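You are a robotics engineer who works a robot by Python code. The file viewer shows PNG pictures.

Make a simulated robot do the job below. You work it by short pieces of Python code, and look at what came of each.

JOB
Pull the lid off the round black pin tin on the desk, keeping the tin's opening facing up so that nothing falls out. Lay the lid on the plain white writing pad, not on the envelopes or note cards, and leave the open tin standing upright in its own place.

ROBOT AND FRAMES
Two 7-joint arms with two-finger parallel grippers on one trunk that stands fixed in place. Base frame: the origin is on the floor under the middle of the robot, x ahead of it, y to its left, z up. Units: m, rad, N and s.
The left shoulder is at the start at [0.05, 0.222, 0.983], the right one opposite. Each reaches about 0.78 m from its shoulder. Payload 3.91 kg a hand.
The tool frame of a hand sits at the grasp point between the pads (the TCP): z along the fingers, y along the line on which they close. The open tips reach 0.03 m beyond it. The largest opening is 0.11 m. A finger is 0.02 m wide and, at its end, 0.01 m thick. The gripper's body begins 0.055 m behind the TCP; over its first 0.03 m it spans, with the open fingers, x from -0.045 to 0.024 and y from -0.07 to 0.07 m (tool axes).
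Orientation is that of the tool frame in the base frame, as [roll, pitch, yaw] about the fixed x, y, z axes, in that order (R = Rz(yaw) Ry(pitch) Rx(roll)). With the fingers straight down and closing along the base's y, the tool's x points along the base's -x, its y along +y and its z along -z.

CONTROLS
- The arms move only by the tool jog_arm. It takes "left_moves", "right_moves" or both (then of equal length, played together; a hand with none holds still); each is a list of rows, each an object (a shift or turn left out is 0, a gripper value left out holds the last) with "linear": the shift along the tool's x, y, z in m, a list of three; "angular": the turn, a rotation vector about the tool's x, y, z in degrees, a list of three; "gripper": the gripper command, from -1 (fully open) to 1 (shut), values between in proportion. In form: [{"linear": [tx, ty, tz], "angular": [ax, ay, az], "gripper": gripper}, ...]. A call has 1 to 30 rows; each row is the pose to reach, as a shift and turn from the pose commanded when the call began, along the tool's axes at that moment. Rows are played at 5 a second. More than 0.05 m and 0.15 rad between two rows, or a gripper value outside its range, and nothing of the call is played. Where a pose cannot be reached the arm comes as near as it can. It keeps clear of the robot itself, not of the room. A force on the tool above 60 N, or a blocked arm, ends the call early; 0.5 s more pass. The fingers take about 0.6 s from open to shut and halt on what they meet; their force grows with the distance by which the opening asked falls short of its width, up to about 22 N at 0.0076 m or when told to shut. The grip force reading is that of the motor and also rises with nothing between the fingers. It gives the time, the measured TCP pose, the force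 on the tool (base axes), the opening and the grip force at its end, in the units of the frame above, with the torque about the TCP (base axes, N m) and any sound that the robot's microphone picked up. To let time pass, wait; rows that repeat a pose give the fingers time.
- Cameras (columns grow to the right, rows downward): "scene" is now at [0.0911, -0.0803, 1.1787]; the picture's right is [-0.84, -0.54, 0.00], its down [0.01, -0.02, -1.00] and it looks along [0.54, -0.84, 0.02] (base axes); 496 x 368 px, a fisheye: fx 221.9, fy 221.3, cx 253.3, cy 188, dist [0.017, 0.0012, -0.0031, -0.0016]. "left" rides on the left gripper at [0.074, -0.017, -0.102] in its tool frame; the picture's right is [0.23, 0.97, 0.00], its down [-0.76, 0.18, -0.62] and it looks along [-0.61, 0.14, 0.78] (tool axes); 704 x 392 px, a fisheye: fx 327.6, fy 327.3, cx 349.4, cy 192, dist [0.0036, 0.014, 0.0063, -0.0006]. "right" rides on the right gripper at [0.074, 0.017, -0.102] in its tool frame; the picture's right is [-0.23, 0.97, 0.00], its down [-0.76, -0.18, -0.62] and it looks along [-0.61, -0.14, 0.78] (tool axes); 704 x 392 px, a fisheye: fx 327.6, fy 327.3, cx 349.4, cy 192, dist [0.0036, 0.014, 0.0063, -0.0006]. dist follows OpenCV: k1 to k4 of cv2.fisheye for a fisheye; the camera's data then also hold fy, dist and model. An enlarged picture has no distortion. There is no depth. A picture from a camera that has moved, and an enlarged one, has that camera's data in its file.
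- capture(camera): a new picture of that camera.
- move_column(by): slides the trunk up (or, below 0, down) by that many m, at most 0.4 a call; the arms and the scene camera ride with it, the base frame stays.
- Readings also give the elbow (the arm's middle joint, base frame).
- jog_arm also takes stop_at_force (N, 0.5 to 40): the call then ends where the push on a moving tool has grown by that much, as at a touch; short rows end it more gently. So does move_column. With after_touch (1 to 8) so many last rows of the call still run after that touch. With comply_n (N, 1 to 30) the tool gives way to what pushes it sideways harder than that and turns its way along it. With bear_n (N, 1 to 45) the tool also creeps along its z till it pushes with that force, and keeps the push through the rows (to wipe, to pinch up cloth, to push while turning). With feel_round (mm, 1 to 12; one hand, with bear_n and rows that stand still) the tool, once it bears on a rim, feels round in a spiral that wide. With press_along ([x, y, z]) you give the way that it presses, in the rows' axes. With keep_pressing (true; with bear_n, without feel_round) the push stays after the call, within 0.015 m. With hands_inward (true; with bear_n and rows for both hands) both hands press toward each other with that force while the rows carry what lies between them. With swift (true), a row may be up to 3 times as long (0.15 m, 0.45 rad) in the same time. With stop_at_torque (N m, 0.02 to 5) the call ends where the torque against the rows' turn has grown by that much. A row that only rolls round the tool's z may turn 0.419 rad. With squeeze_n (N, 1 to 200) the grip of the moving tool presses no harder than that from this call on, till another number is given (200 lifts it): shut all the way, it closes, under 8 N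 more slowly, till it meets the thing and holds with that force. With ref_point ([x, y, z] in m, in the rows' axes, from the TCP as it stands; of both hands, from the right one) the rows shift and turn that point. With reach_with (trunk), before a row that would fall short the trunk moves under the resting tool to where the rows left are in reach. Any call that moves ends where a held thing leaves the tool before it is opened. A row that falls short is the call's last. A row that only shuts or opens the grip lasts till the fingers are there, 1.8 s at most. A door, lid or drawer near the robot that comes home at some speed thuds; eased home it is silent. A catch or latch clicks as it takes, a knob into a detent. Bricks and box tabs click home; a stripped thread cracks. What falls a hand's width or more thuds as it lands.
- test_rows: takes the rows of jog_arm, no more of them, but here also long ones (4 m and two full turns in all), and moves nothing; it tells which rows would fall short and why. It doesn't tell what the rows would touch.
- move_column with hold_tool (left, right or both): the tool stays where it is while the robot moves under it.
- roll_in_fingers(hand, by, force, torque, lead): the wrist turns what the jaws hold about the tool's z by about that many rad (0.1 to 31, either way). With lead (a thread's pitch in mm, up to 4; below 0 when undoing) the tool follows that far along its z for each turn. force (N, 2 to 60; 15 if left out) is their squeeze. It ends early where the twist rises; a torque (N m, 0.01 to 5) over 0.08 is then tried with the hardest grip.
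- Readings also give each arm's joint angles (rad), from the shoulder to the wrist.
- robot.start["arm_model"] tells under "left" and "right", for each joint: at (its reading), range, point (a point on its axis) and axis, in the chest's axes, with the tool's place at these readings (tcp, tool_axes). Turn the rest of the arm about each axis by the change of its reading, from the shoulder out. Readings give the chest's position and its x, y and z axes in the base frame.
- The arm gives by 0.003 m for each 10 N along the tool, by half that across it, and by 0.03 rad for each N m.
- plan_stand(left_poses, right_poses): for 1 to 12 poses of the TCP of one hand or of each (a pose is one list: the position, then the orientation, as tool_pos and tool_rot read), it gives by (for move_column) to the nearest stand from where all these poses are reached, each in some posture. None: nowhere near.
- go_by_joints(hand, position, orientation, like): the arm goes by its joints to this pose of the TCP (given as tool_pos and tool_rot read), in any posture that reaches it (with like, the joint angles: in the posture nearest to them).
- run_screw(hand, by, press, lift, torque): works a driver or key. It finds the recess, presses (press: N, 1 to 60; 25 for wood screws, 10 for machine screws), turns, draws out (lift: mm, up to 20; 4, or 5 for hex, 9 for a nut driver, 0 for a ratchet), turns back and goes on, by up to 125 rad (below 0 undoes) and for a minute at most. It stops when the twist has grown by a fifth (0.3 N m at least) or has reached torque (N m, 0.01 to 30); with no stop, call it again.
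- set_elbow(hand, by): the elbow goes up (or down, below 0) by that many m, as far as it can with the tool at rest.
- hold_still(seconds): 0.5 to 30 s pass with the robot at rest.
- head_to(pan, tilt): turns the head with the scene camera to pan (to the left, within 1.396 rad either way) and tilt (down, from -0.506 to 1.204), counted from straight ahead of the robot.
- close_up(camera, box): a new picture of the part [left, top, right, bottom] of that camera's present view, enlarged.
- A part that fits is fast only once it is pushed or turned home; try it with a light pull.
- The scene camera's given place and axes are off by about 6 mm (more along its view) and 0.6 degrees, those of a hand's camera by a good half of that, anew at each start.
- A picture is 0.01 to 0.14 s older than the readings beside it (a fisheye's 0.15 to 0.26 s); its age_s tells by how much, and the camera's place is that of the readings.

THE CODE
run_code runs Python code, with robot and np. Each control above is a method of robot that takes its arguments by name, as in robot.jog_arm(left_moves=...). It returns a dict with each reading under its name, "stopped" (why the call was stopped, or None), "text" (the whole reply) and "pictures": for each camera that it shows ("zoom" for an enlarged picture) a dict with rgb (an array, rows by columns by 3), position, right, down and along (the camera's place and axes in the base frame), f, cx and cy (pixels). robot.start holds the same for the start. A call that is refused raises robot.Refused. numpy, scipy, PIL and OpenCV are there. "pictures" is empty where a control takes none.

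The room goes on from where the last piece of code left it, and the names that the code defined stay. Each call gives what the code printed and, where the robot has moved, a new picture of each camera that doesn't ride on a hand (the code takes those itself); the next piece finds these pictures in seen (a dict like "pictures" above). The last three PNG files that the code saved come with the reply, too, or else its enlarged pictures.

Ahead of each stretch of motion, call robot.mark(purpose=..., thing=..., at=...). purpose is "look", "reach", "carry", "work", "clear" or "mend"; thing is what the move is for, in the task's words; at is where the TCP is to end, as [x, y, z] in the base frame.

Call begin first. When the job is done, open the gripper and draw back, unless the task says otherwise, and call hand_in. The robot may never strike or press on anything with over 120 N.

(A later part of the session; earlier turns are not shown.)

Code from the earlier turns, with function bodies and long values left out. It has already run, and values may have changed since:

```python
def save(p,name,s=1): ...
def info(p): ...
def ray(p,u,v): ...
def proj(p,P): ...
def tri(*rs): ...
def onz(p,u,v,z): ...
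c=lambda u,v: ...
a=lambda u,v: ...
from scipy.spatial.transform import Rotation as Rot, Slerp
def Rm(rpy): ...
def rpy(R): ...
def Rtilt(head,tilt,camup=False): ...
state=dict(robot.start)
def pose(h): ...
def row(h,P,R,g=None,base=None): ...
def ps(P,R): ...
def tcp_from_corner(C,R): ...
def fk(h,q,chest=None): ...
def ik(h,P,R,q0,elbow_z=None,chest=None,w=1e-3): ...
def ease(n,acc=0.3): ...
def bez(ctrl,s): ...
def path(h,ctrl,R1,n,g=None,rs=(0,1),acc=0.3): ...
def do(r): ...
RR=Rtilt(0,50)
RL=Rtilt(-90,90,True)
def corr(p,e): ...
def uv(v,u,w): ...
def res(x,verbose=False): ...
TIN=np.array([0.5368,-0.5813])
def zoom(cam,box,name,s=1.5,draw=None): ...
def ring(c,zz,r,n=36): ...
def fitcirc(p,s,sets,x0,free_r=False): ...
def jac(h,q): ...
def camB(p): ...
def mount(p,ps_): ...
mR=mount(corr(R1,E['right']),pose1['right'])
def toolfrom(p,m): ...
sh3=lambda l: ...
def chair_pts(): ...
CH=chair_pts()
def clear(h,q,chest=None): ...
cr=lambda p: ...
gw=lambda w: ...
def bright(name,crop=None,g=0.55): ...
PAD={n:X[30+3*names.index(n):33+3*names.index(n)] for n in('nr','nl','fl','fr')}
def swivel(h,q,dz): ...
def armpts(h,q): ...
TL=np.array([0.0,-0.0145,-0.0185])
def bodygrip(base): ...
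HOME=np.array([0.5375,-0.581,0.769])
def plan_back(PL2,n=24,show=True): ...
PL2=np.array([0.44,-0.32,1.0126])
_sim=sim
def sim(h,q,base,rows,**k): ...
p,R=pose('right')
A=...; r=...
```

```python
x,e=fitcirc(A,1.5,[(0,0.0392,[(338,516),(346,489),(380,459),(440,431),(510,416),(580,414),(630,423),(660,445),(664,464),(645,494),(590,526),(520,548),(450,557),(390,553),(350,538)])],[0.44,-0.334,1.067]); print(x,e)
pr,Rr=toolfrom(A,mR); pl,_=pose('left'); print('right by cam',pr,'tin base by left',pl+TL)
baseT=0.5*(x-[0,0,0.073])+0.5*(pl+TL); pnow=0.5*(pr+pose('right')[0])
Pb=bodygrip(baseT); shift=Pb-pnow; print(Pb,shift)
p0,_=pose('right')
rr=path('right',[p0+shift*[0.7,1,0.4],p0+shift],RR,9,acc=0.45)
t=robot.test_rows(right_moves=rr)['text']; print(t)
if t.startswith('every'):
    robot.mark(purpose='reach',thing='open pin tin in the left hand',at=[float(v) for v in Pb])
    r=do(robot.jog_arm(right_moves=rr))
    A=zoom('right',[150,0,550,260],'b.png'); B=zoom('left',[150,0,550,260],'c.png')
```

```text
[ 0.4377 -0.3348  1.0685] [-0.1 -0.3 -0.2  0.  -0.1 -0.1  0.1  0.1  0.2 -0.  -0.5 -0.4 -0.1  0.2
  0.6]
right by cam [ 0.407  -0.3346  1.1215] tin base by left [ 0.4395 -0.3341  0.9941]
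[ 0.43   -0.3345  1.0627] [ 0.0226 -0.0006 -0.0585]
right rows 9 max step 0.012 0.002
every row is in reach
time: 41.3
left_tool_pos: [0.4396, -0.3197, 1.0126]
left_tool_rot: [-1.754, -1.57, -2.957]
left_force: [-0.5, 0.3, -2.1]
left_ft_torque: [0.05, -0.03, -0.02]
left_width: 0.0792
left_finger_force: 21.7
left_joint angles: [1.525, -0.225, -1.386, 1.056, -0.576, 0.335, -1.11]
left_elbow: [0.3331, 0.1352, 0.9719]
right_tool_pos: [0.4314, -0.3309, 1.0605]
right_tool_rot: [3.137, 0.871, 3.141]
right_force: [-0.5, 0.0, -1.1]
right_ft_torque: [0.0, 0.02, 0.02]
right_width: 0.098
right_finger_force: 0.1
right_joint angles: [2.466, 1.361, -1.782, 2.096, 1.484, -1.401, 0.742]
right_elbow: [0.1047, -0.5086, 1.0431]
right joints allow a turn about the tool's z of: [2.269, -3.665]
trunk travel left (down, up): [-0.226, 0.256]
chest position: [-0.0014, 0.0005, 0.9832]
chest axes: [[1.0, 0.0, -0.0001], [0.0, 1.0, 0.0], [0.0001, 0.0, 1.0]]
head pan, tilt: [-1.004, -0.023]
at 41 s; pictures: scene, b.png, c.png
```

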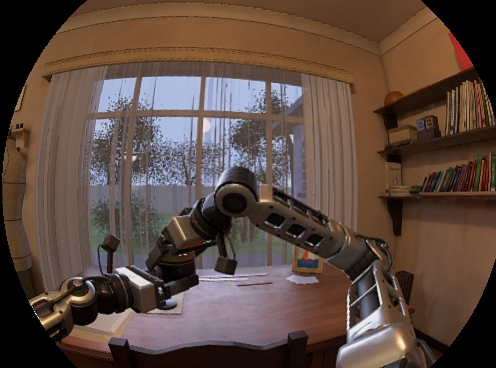

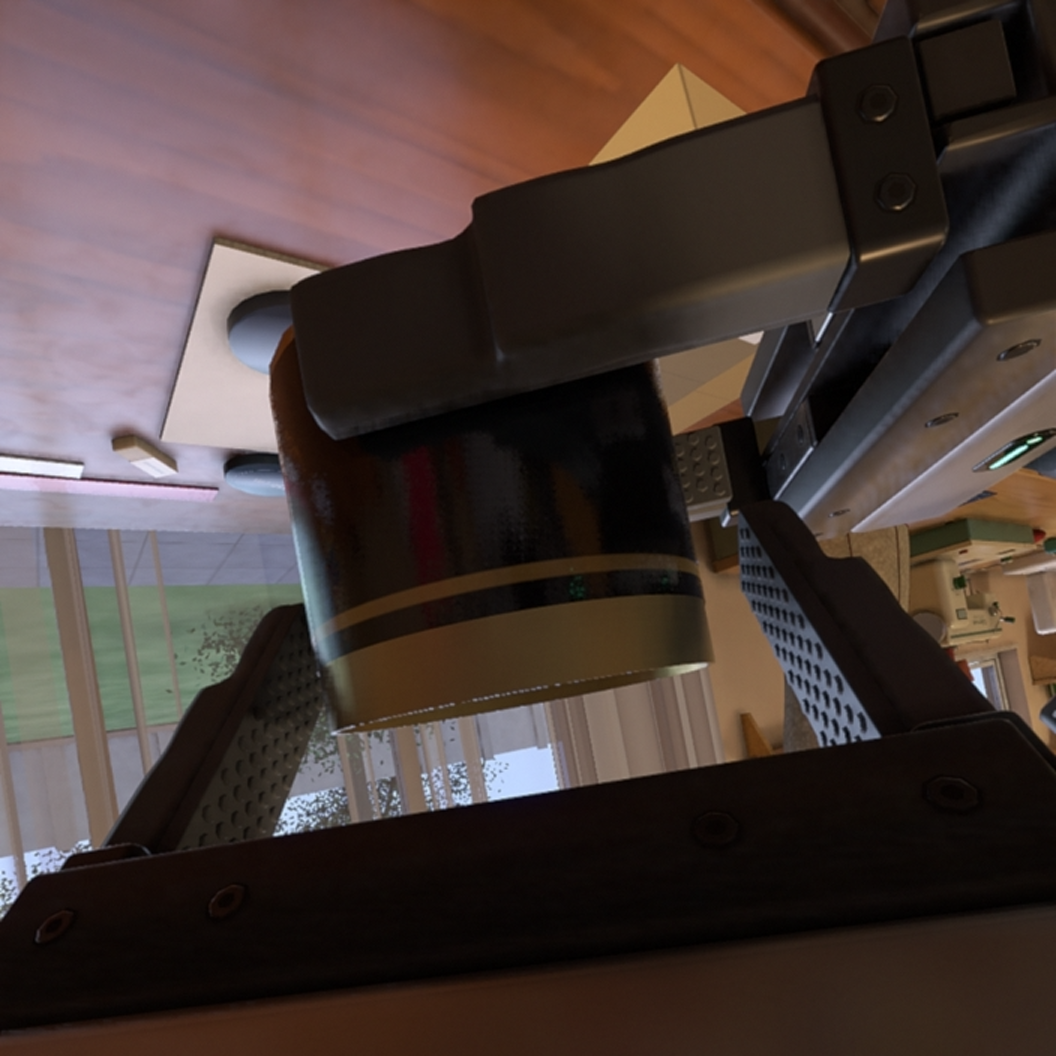

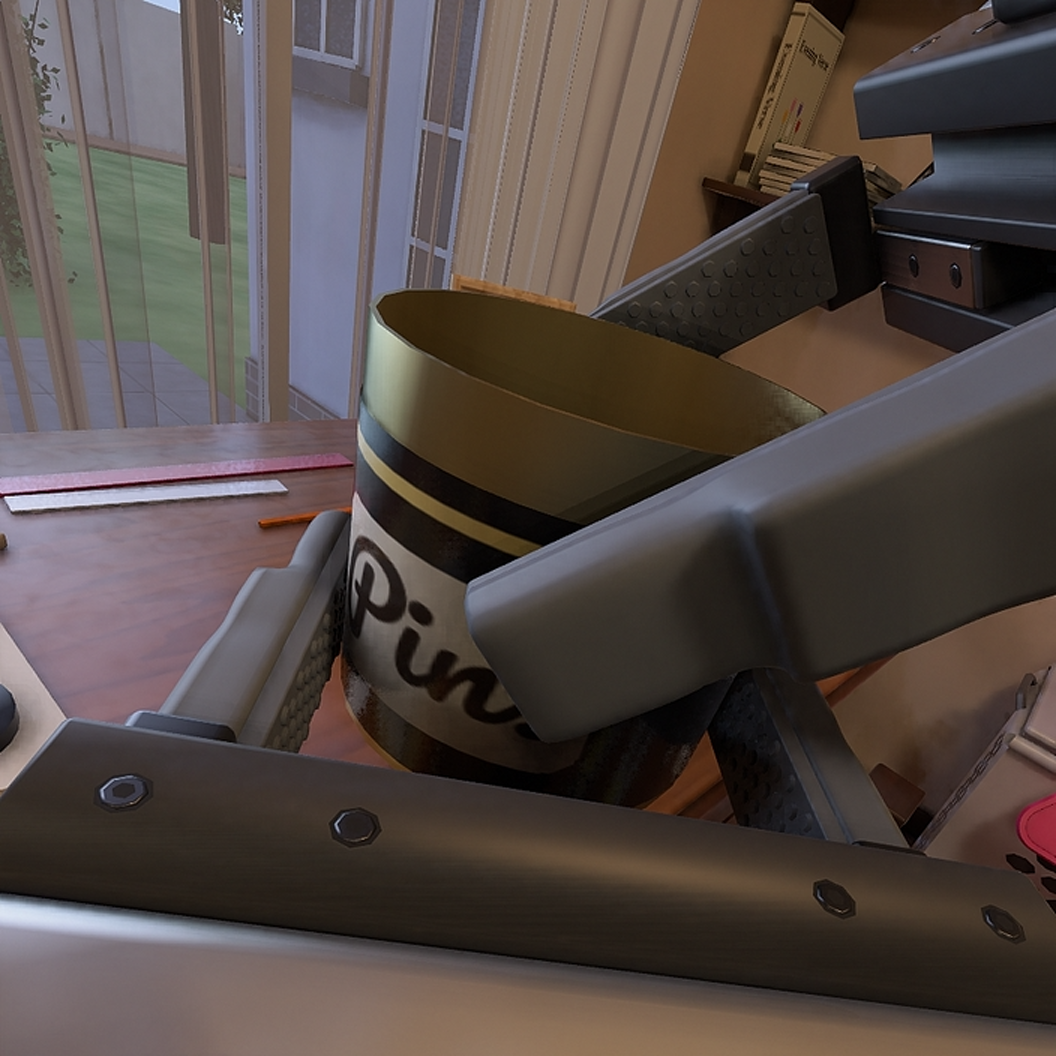

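```python
pr,Rr=toolfrom(A,mR)
# silhouette edges of the body give the bearing of its axis
def bearing(u,v):
    o,d=ray(A,(u+0.5)/1.5-0.5,(v+0.5)/1.5-0.5); return np.arctan2(d[1],d[0])
bL=np.mean([bearing(*t) for t in [(278,440),(296,550),(322,665)]]); bR=np.mean([bearing(*t) for t in [(667,405),(690,530),(704,610)]])
dist=0.0399/np.sin((bR-bL)/2); ax=np.array(A['position'][:2])+dist*np.array([np.cos((bL+bR)/2),np.sin((bL+bR)/2)])
print('tcp by cam',pr,'axis',ax,'offset',ax-pr[:2])
dy=float(np.clip(0.7*(ax[1]-pr[1])+0.3*(baseT[1]-state['right_tool_pos'][1]),-0.004,0.004)); print('dy',dy)
p,R=pose('right')
robot.mark(purpose='reach',thing='open pin tin in the left hand',at=[float(v) for v in p+[0,dy,0]])
r=do(robot.jog_arm(right_moves=[row('right',p+[0,dy,0],R,g) for g in (gw(0.090),gw(0.083),gw(0.077),1.0)]))
A=zoom('right',[150,0,550,260],'b.png'); B=zoom('left',[150,0,550,260],'c.png')
```

```text
tcp by cam [ 0.4299 -0.3308  1.0618] axis [ 0.441  -0.3326] offset [ 0.011  -0.0018]
dy -0.0023211805333004597
time: 42.8
left_tool_pos: [0.4396, -0.3198, 1.0125]
left_tool_rot: [-2.025, -1.569, -2.684]
left_force: [0.0, 0.6, -1.3]
left_mean force: [0.21, -0.11, -1.07]
left_ft_torque: [-0.02, -0.02, -0.04]
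left_width: 0.0792
left_finger_force: 21.8
left_joint angles: [1.525, -0.225, -1.388, 1.056, -0.576, 0.335, -1.11]
left_elbow: [0.3331, 0.1352, 0.9719]
right_tool_pos: [0.4306, -0.3324, 1.0601]
right_tool_rot: [3.134, 0.868, 3.141]
right_force: [0.6, -0.2, -0.4]
right_mean force: [0.17, -0.07, 0.27]
right_ft_torque: [-0.03, -0.04, -0.01]
right_width: 0.0756
right_finger_force: 22.0
right_joint angles: [2.464, 1.365, -1.782, 2.091, 1.485, -1.401, 0.733]
right_elbow: [0.1056, -0.5098, 1.043]
right joints allow a turn about the tool's z of: [2.269, -3.665]
trunk travel left (down, up): [-0.226, 0.256]
chest position: [-0.0014, 0.0005, 0.9832]
chest axes: [[1.0, 0.0, -0.0001], [0.0, 1.0, 0.0], [0.0001, 0.0, 1.0]]
head pan, tilt: [-1.004, -0.023]
at 43 s; pictures: scene, b.png, c.png
```

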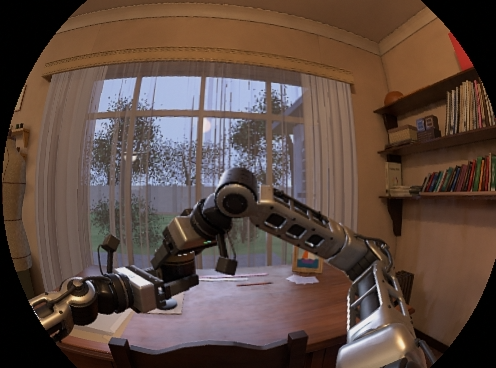

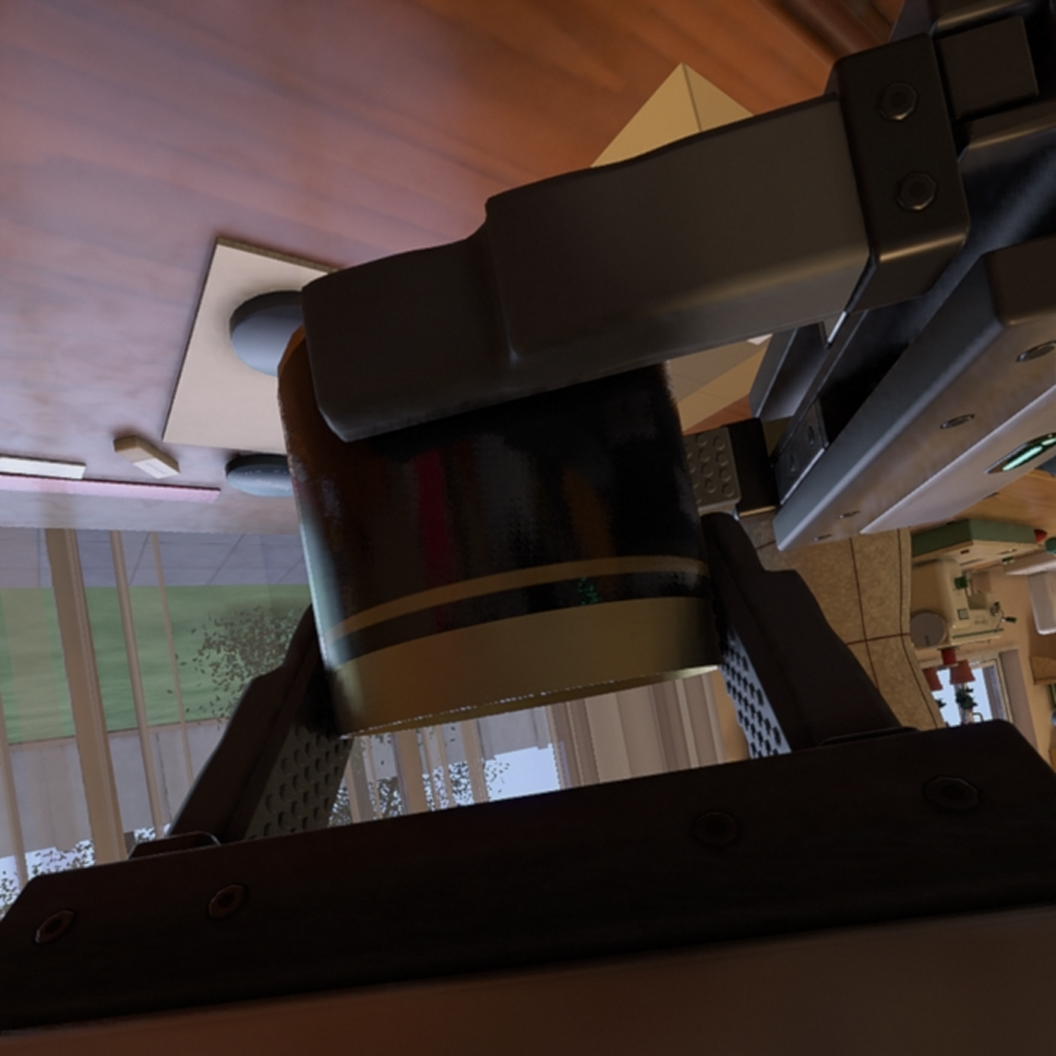

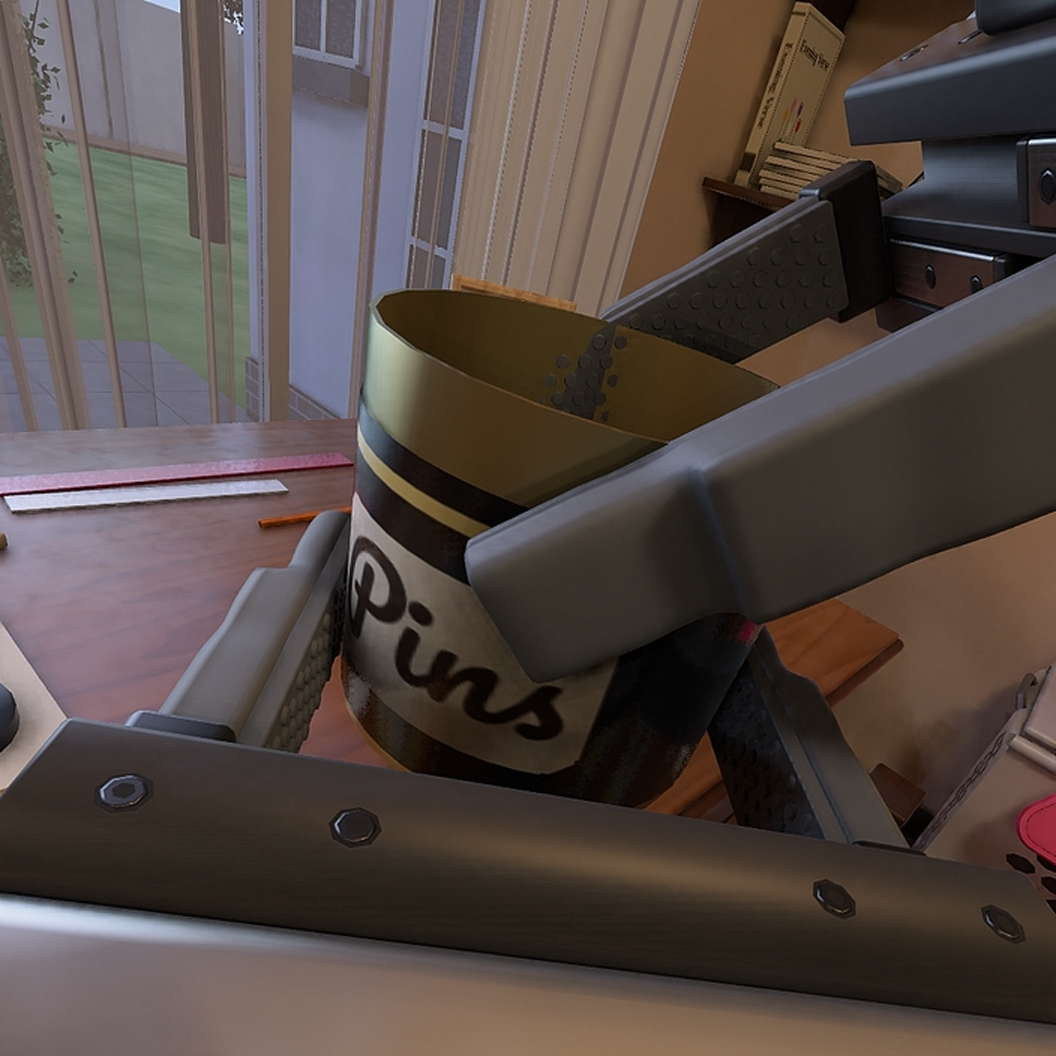

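```python
r=robot.hold_still(seconds=0.5); state.update({k:v for k,v in r.items() if k!='pictures'}); print(r['right_width'],r['right_finger_force'],r.get('right_mean force'),r.get('left_mean force'))
Ha=robot.capture(camera='right')['pictures']['right']
if abs(r['right_width']-0.0756)<0.0004:
    robot.mark(purpose='clear',thing='open pin tin, left hand lets go',at=[float(v) for v in pose('left')[0]])
    r=do(robot.jog_arm(left_moves=[{'gripper':gw(0.086)},{'gripper':-1.0}]))
    A=zoom('right',[150,0,550,260],'b.png'); B=zoom('left',[150,0,550,260],'c.png')
```

```text
0.0756 21.7 [-0.39, 0.18, 0.66] [0.01, -0.1, -1.44]
time: 44.3
left_tool_pos: [0.4396, -0.3198, 1.0127]
left_tool_rot: [-1.842, -1.57, -2.868]
left_force: [-0.2, -0.1, 0.4]
left_mean force: [0.09, -0.05, -0.32]
left_ft_torque: [-0.01, 0.03, 0.03]
left_width: 0.1102
left_finger_force: 0.0
left_joint angles: [1.525, -0.227, -1.386, 1.054, -0.576, 0.335, -1.11]
left_elbow: [0.3333, 0.1366, 0.9736]
right_tool_pos: [0.4306, -0.3324, 1.0597]
right_tool_rot: [3.135, 0.871, -3.139]
right_force: [-0.5, -0.1, 0.9]
right_mean force: [0.04, -0.38, -0.15]
right_ft_torque: [-0.02, 0.0, -0.03]
right_width: 0.0756
right_finger_force: 21.6
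right_joint angles: [2.464, 1.365, -1.782, 2.091, 1.484, -1.401, 0.733]
right_elbow: [0.1056, -0.5098, 1.043]
left joints allow a turn about the tool's z of: [2.269, -5.236]
trunk travel left (down, up): [-0.226, 0.256]
chest position: [-0.0014, 0.0005, 0.9832]
chest axes: [[1.0, 0.0, -0.0001], [0.0, 1.0, 0.0], [0.0001, 0.0, 1.0]]
head pan, tilt: [-1.004, -0.023]
at 44 s; pictures: scene, b.png, c.png
```

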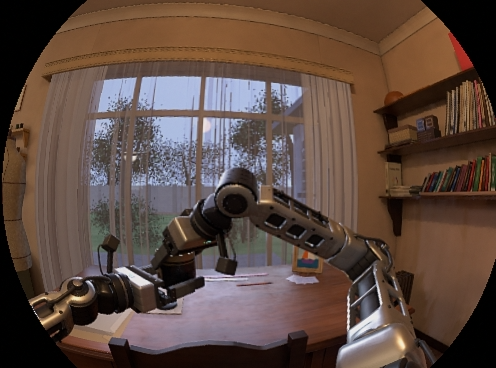

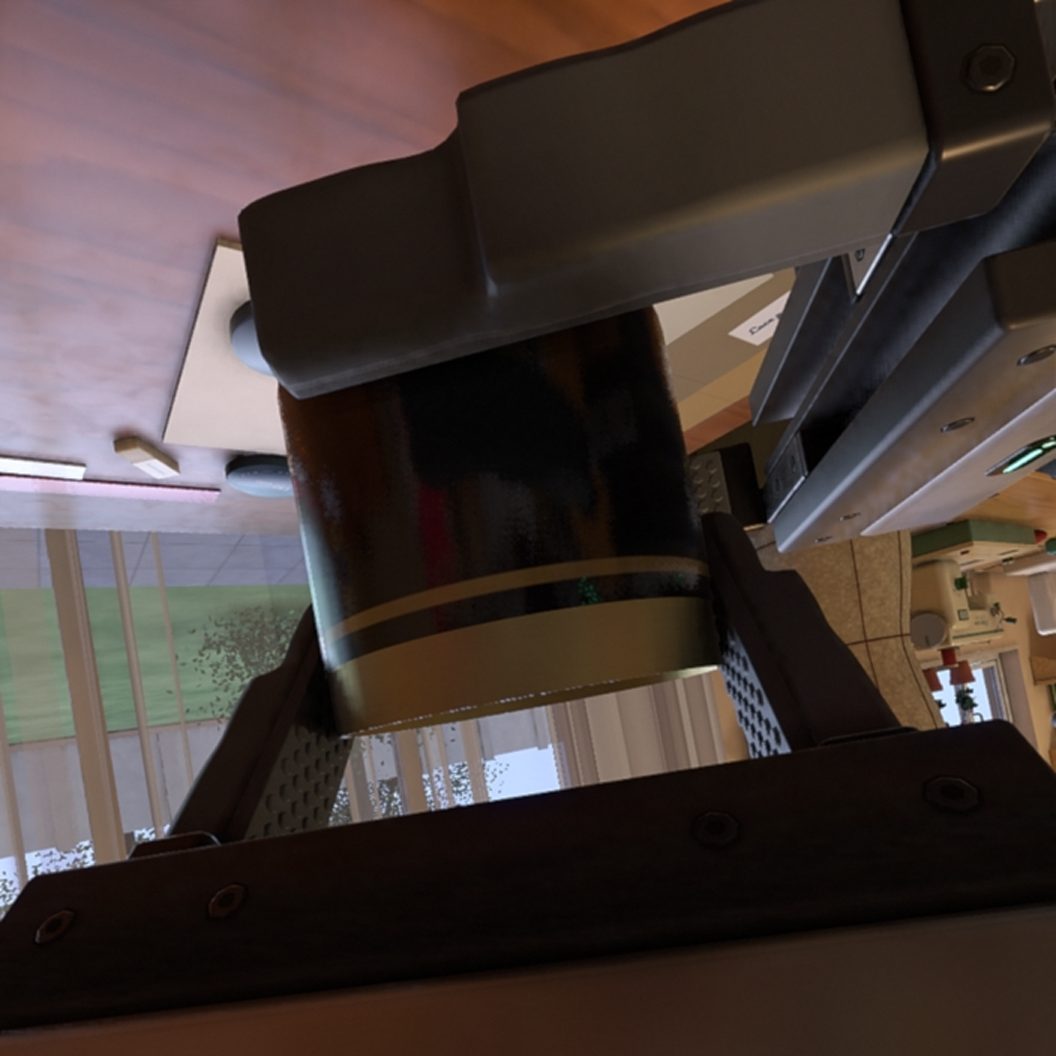

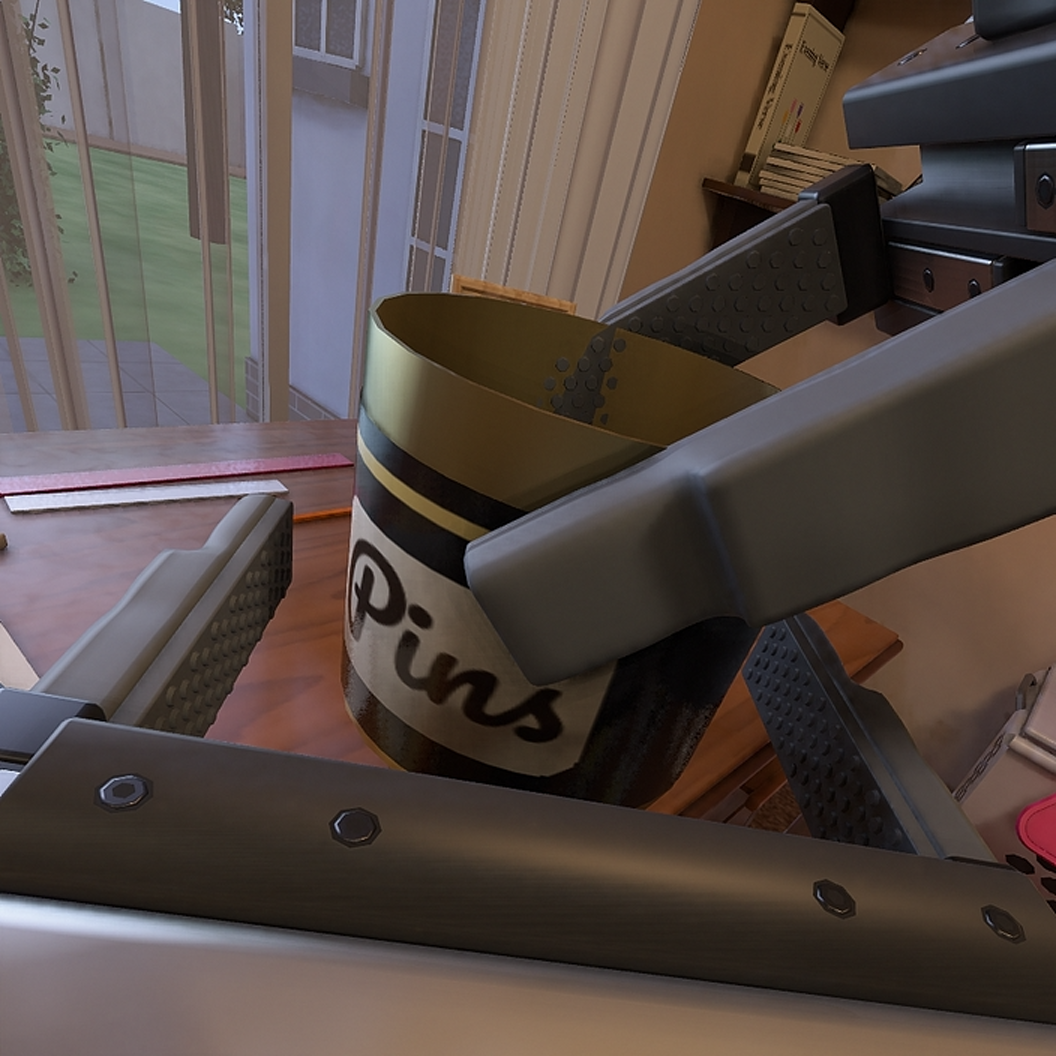

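```python
p0,R0_=pose('right'); Rz=Rot.from_euler('z',-10,degrees=True).as_matrix(); Rh=Rz@R0_
Pset=HOME-Rz@np.array([0.009,-0.0005,-0.066]); print(Pset)
n=23
rr=path('right',[p0+[0,-0.13,0.01],Pset+[-0.02,0.03,0.24],Pset+[0,0,0.13],Pset+[0,0,0.012]],Rh,n,rs=(0.2,0.9),acc=0.38)
l2=path('left',[[0.44,-0.19,1.02]],RL,12,acc=0.45); lr=l2+[l2[-1]]*(n-12)
o=sim('right',state['right_joint angles'],pose('right'),rr+[row('right',Pset,Rh)])
cs=[]
for q in o:
    p,R,_=fk('right',q); T=ring(p+[0.009,0,0],p[2]-0.066,0.04); cam=p+R@np.array([0.08,0.018,-0.109])
    cs.append([clear('right',q)[0],np.linalg.norm(CH[:,None]-T[None],axis=2).min(),np.linalg.norm(CH-cam,axis=1).min()])
cs=np.array(cs).min(0); print('clearance arm,tin,cam',cs,np.round(o[-1],2),clear('right',o[-1]))
t=robot.test_rows(right_moves=rr+[row('right',Pset,Rh)],left_moves=lr+[lr[-1]])['text']; print(t)
if t.startswith('every') and cs[0]>0.095 and cs[1]>0.05 and cs[2]>0.07:
    robot.mark(purpose='carry',thing='open pin tin, to its own place',at=[float(v) for v in Pset])
    r=do(robot.jog_arm(right_moves=rr,left_moves=lr))
    D=ring(HOME,0.769,0.0405)
    A=zoom('right',[150,0,550,260],'b.png',draw=D); B=zoom('left',[200,30,400,200],'c.png',draw=D)
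```

```text
[ 0.5287 -0.5789  0.835 ]
right rows 23 max step 0.0276 0.017
left rows 12 max step 0.0185 0.0
clearance arm,tin,cam [0.1049 0.0992 0.17  ] [ 1.98  1.45 -2.12  1.39  1.51 -0.57  0.17] (np.float64(0.1049464842682054), array([ 0.1019, -0.5149,  0.9948]))
every row is in reach
time: 49.3
left_tool_pos: [0.4406, -0.189, 1.0204]
left_tool_rot: [-2.029, -1.567, -2.68]
left_force: [0.1, 0.5, 0.4]
left_ft_torque: [0.04, 0.0, -0.02]
left_width: 0.1102
left_finger_force: 0.0
left_joint angles: [1.525, 0.225, -1.398, 1.531, -0.576, 0.312, -1.026]
left_elbow: [0.3421, 0.2688, 0.9751]
right_tool_pos: [0.5254, -0.5813, 0.8498]
right_tool_rot: [-3.141, 0.865, 2.971]
right_force: [-0.7, -0.7, -0.6]
right_ft_torque: [0.0, 0.01, 0.0]
right_width: 0.0756
right_finger_force: 22.2
right_joint angles: [1.913, 1.471, -1.995, 1.408, 1.491, -0.634, 0.168]
right_elbow: [0.0975, -0.5165, 0.9948]
left joints allow a turn about the tool's z of: [2.443, -5.411]
right joints allow a turn about the tool's z of: [2.793, -3.142]
trunk travel left (down, up): [-0.226, 0.256]
chest position: [0.0001, 0.0008, 0.9853]
chest axes: [[1.0, 0.0, 0.0], [0.0, 1.0, 0.0001], [0.0, -0.0001, 1.0]]
head pan, tilt: [-1.004, -0.023]
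at 49 s; pictures: scene, b.png, c.png
```

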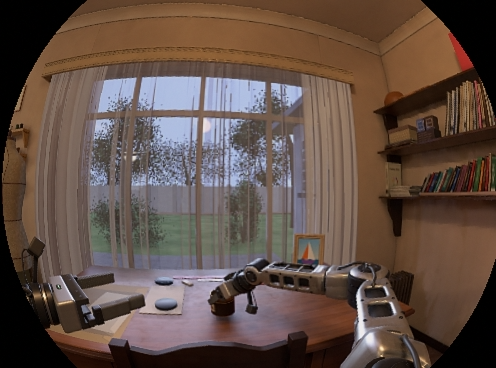

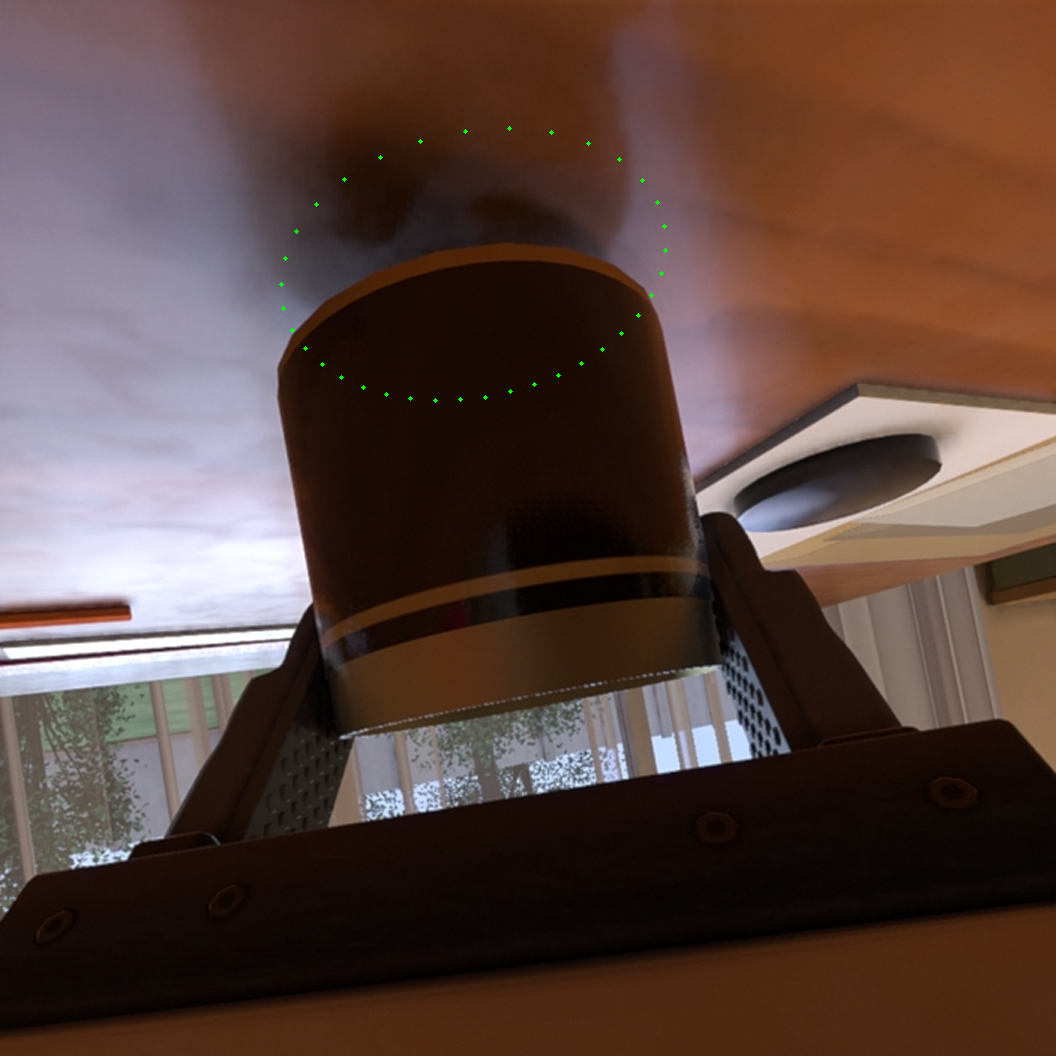

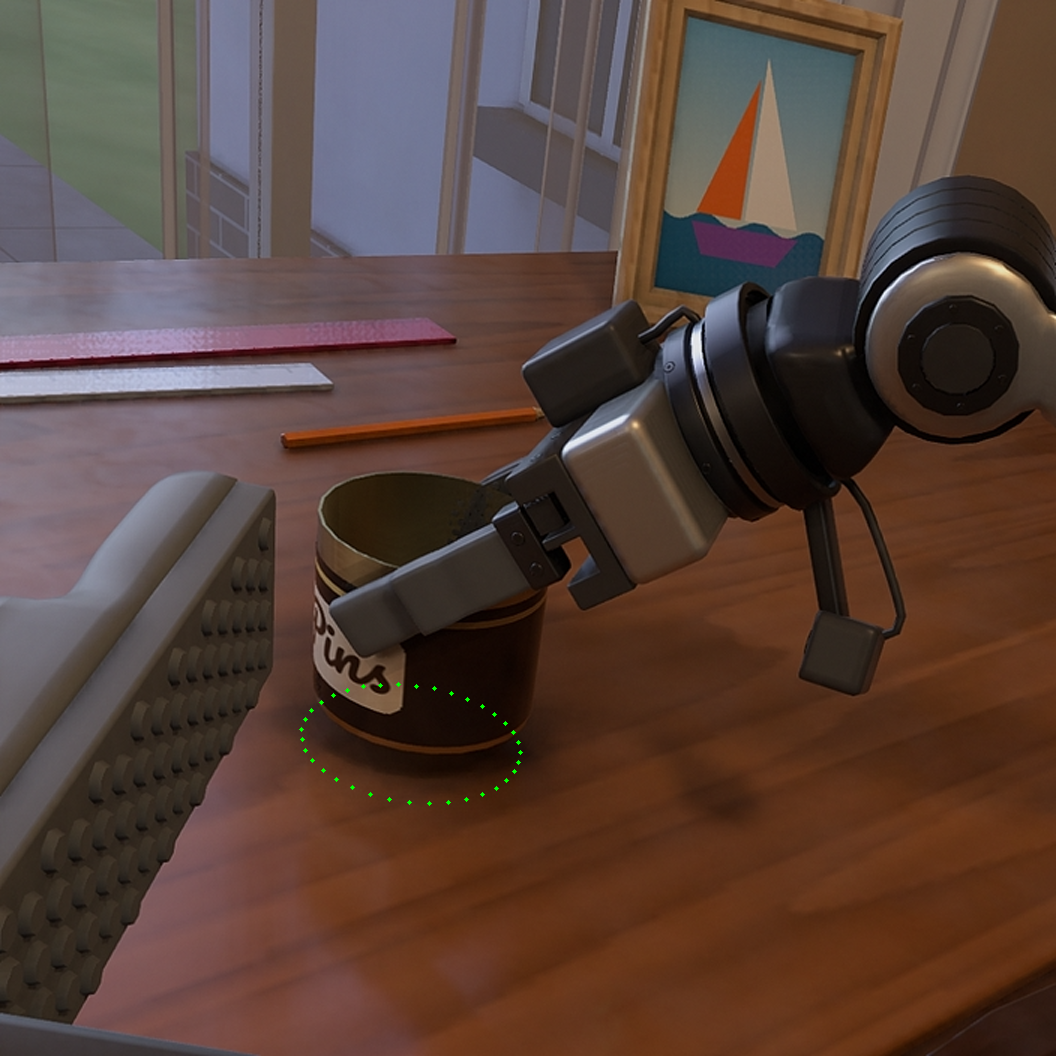

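```python
p,R=pose('right')
robot.mark(purpose='carry',thing='open pin tin, onto its own place',at=[float(v) for v in Pset])
r=do(robot.jog_arm(right_moves=[row('right',p+[min(d,0.009)/0.009*0.0025,min(d,0.009)/0.009*0.001,-d],R) for d in (0.003,0.006,0.009,0.011,0.013,0.0145,0.016,0.0175,0.019,0.0205)],stop_at_force=3.0))
A=zoom('right',[150,0,550,260],'b.png',draw=D); B=zoom('left',[230,70,340,180],'c.png',draw=D)
```

```text
time: 51.8
left_tool_pos: [0.4406, -0.1889, 1.0204]
left_tool_rot: [-1.896, -1.569, -2.812]
left_force: [-0.2, 0.0, -0.4]
left_ft_torque: [0.01, -0.01, 0.01]
left_width: 0.1102
left_finger_force: 0.1
left_joint angles: [1.525, 0.225, -1.398, 1.531, -0.576, 0.312, -1.026]
left_elbow: [0.3421, 0.2688, 0.9751]
right_tool_pos: [0.5291, -0.5806, 0.833]
right_tool_rot: [3.139, 0.868, 2.97]
right_force: [-0.3, -0.2, 0.8]
right_ft_torque: [0.0, -0.03, 0.0]
right_width: 0.0756
right_finger_force: 21.8
right_joint angles: [1.869, 1.459, -2.005, 1.4, 1.489, -0.579, 0.183]
right_elbow: [0.1017, -0.5153, 0.9883]
right joints allow a turn about the tool's z of: [2.793, -3.142]
trunk travel left (down, up): [-0.227, 0.255]
chest position: [0.0001, 0.0009, 0.9853]
chest axes: [[1.0, 0.0, 0.0], [0.0, 1.0, 0.0], [0.0, 0.0, 1.0]]
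head pan, tilt: [-1.004, -0.023]
stopped in row 10 (right hand): the force on the tool changed by as much as was asked; the commanded pose now lies on the row's line, as far along as the tool got
at 52 s; pictures: scene, b.png, c.png
```

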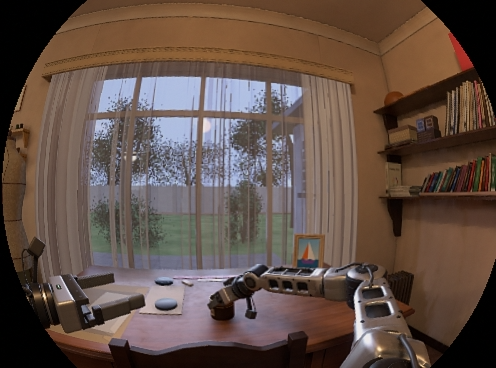

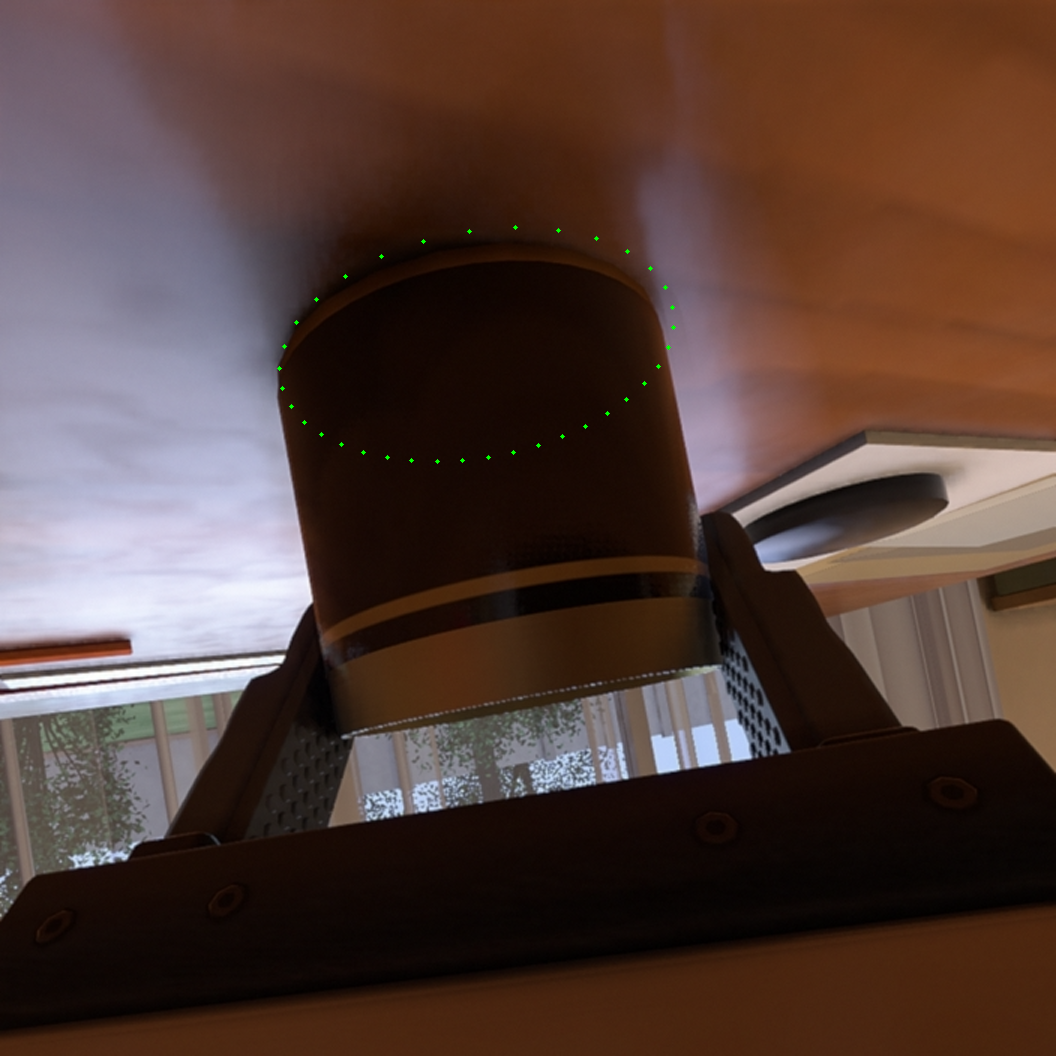

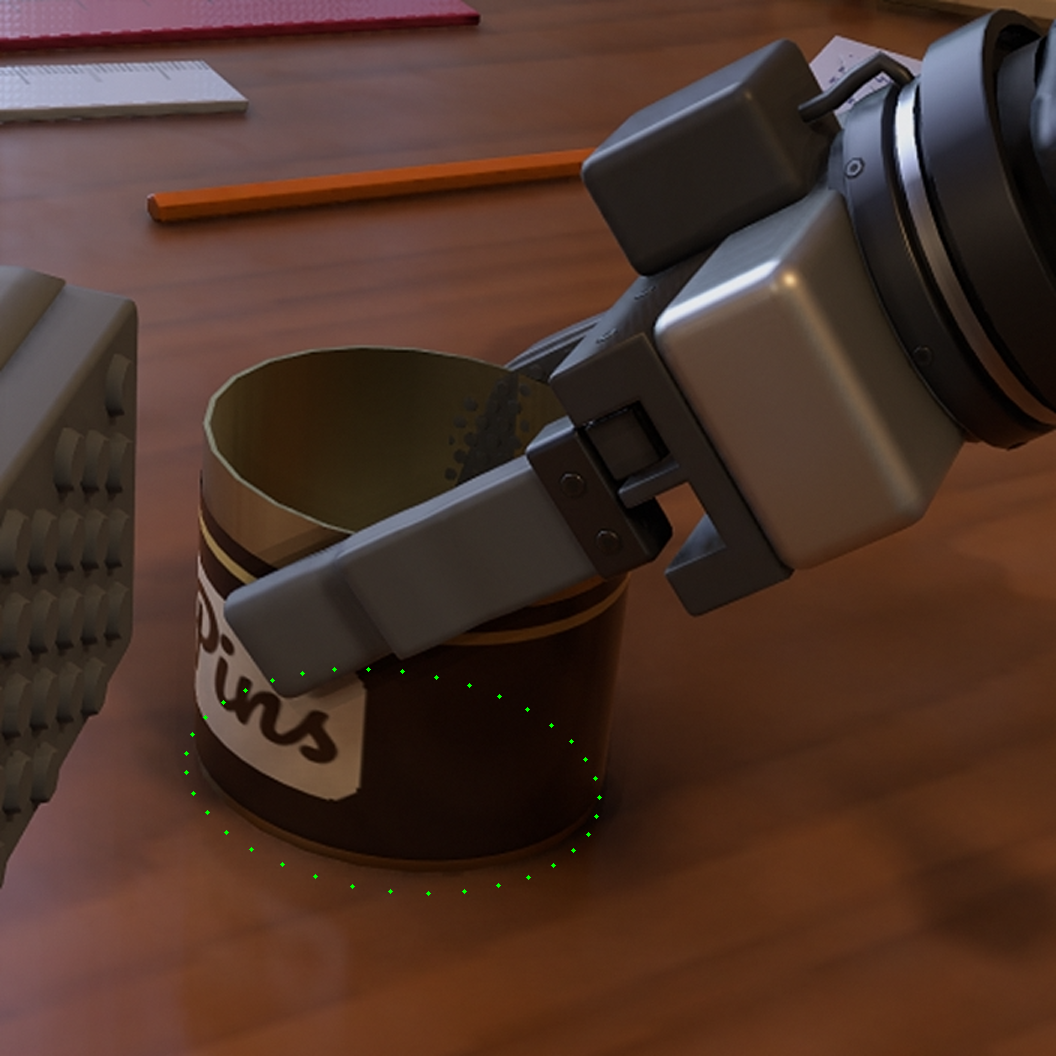

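```python
p,R=pose('right'); Pend=p+np.array([-0.06,0.011,0.16])
rr=[{'gripper':gw(0.084)},{'gripper':gw(0.10)},{'gripper':-1.0}]+path('right',[p+[-0.02,0.0035,0.08],Pend],R,11,g=-1.0,acc=0.45)
o=sim('right',state['right_joint angles'],pose('right'),rr); print(min(clear('right',q)[0] for q in o))
t=robot.test_rows(right_moves=rr)['text']; print(t)
if t.startswith('every'):
    robot.mark(purpose='clear',thing='open pin tin',at=[float(v) for v in Pend])
    r=do(robot.jog_arm(right_moves=rr))
    D=np.r_[ring(TIN,0.8405,0.0395),np.array(list(PAD.values()))]
    S3=zoom('scene',[135,255,250,335],'a.png',s=2.4,draw=D); B=zoom('left',[40,60,320,230],'b.png',s=1.8)
    L3=robot.capture(camera='left')['pictures']['left']; save(L3,'c.png',1.5)
```

```text
right rows 11 max step 0.0267 0.0
0.10364131286688952
every row is in reach
time: 55.5
left_tool_pos: [0.4406, -0.1889, 1.0205]
left_tool_rot: [-1.874, -1.568, -2.834]
left_force: [0.0, -0.7, -0.1]
left_ft_torque: [0.03, -0.02, 0.0]
left_width: 0.1102
left_finger_force: 0.1
left_joint angles: [1.525, 0.225, -1.398, 1.531, -0.576, 0.312, -1.026]
left_elbow: [0.3421, 0.2688, 0.9751]
right_tool_pos: [0.4687, -0.5699, 0.9948]
right_tool_rot: [3.139, 0.868, 2.97]
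right_force: [0.3, 0.2, -0.6]
right_ft_torque: [-0.02, 0.03, -0.02]
right_width: 0.1094
right_finger_force: 0.1
right_joint angles: [2.105, 1.578, -1.658, 1.559, 1.438, -1.157, 0.147]
right_elbow: [0.0646, -0.5226, 0.9914]
right joints allow a turn about the tool's z of: [2.793, -3.142]
trunk travel left (down, up): [-0.227, 0.255]
chest position: [0.0001, 0.0009, 0.9853]
chest axes: [[1.0, 0.0, 0.0], [0.0, 1.0, 0.0], [0.0, 0.0, 1.0]]
head pan, tilt: [-1.004, -0.023]
at 55 s; pictures: scene, a.png, b.png, c.png
```

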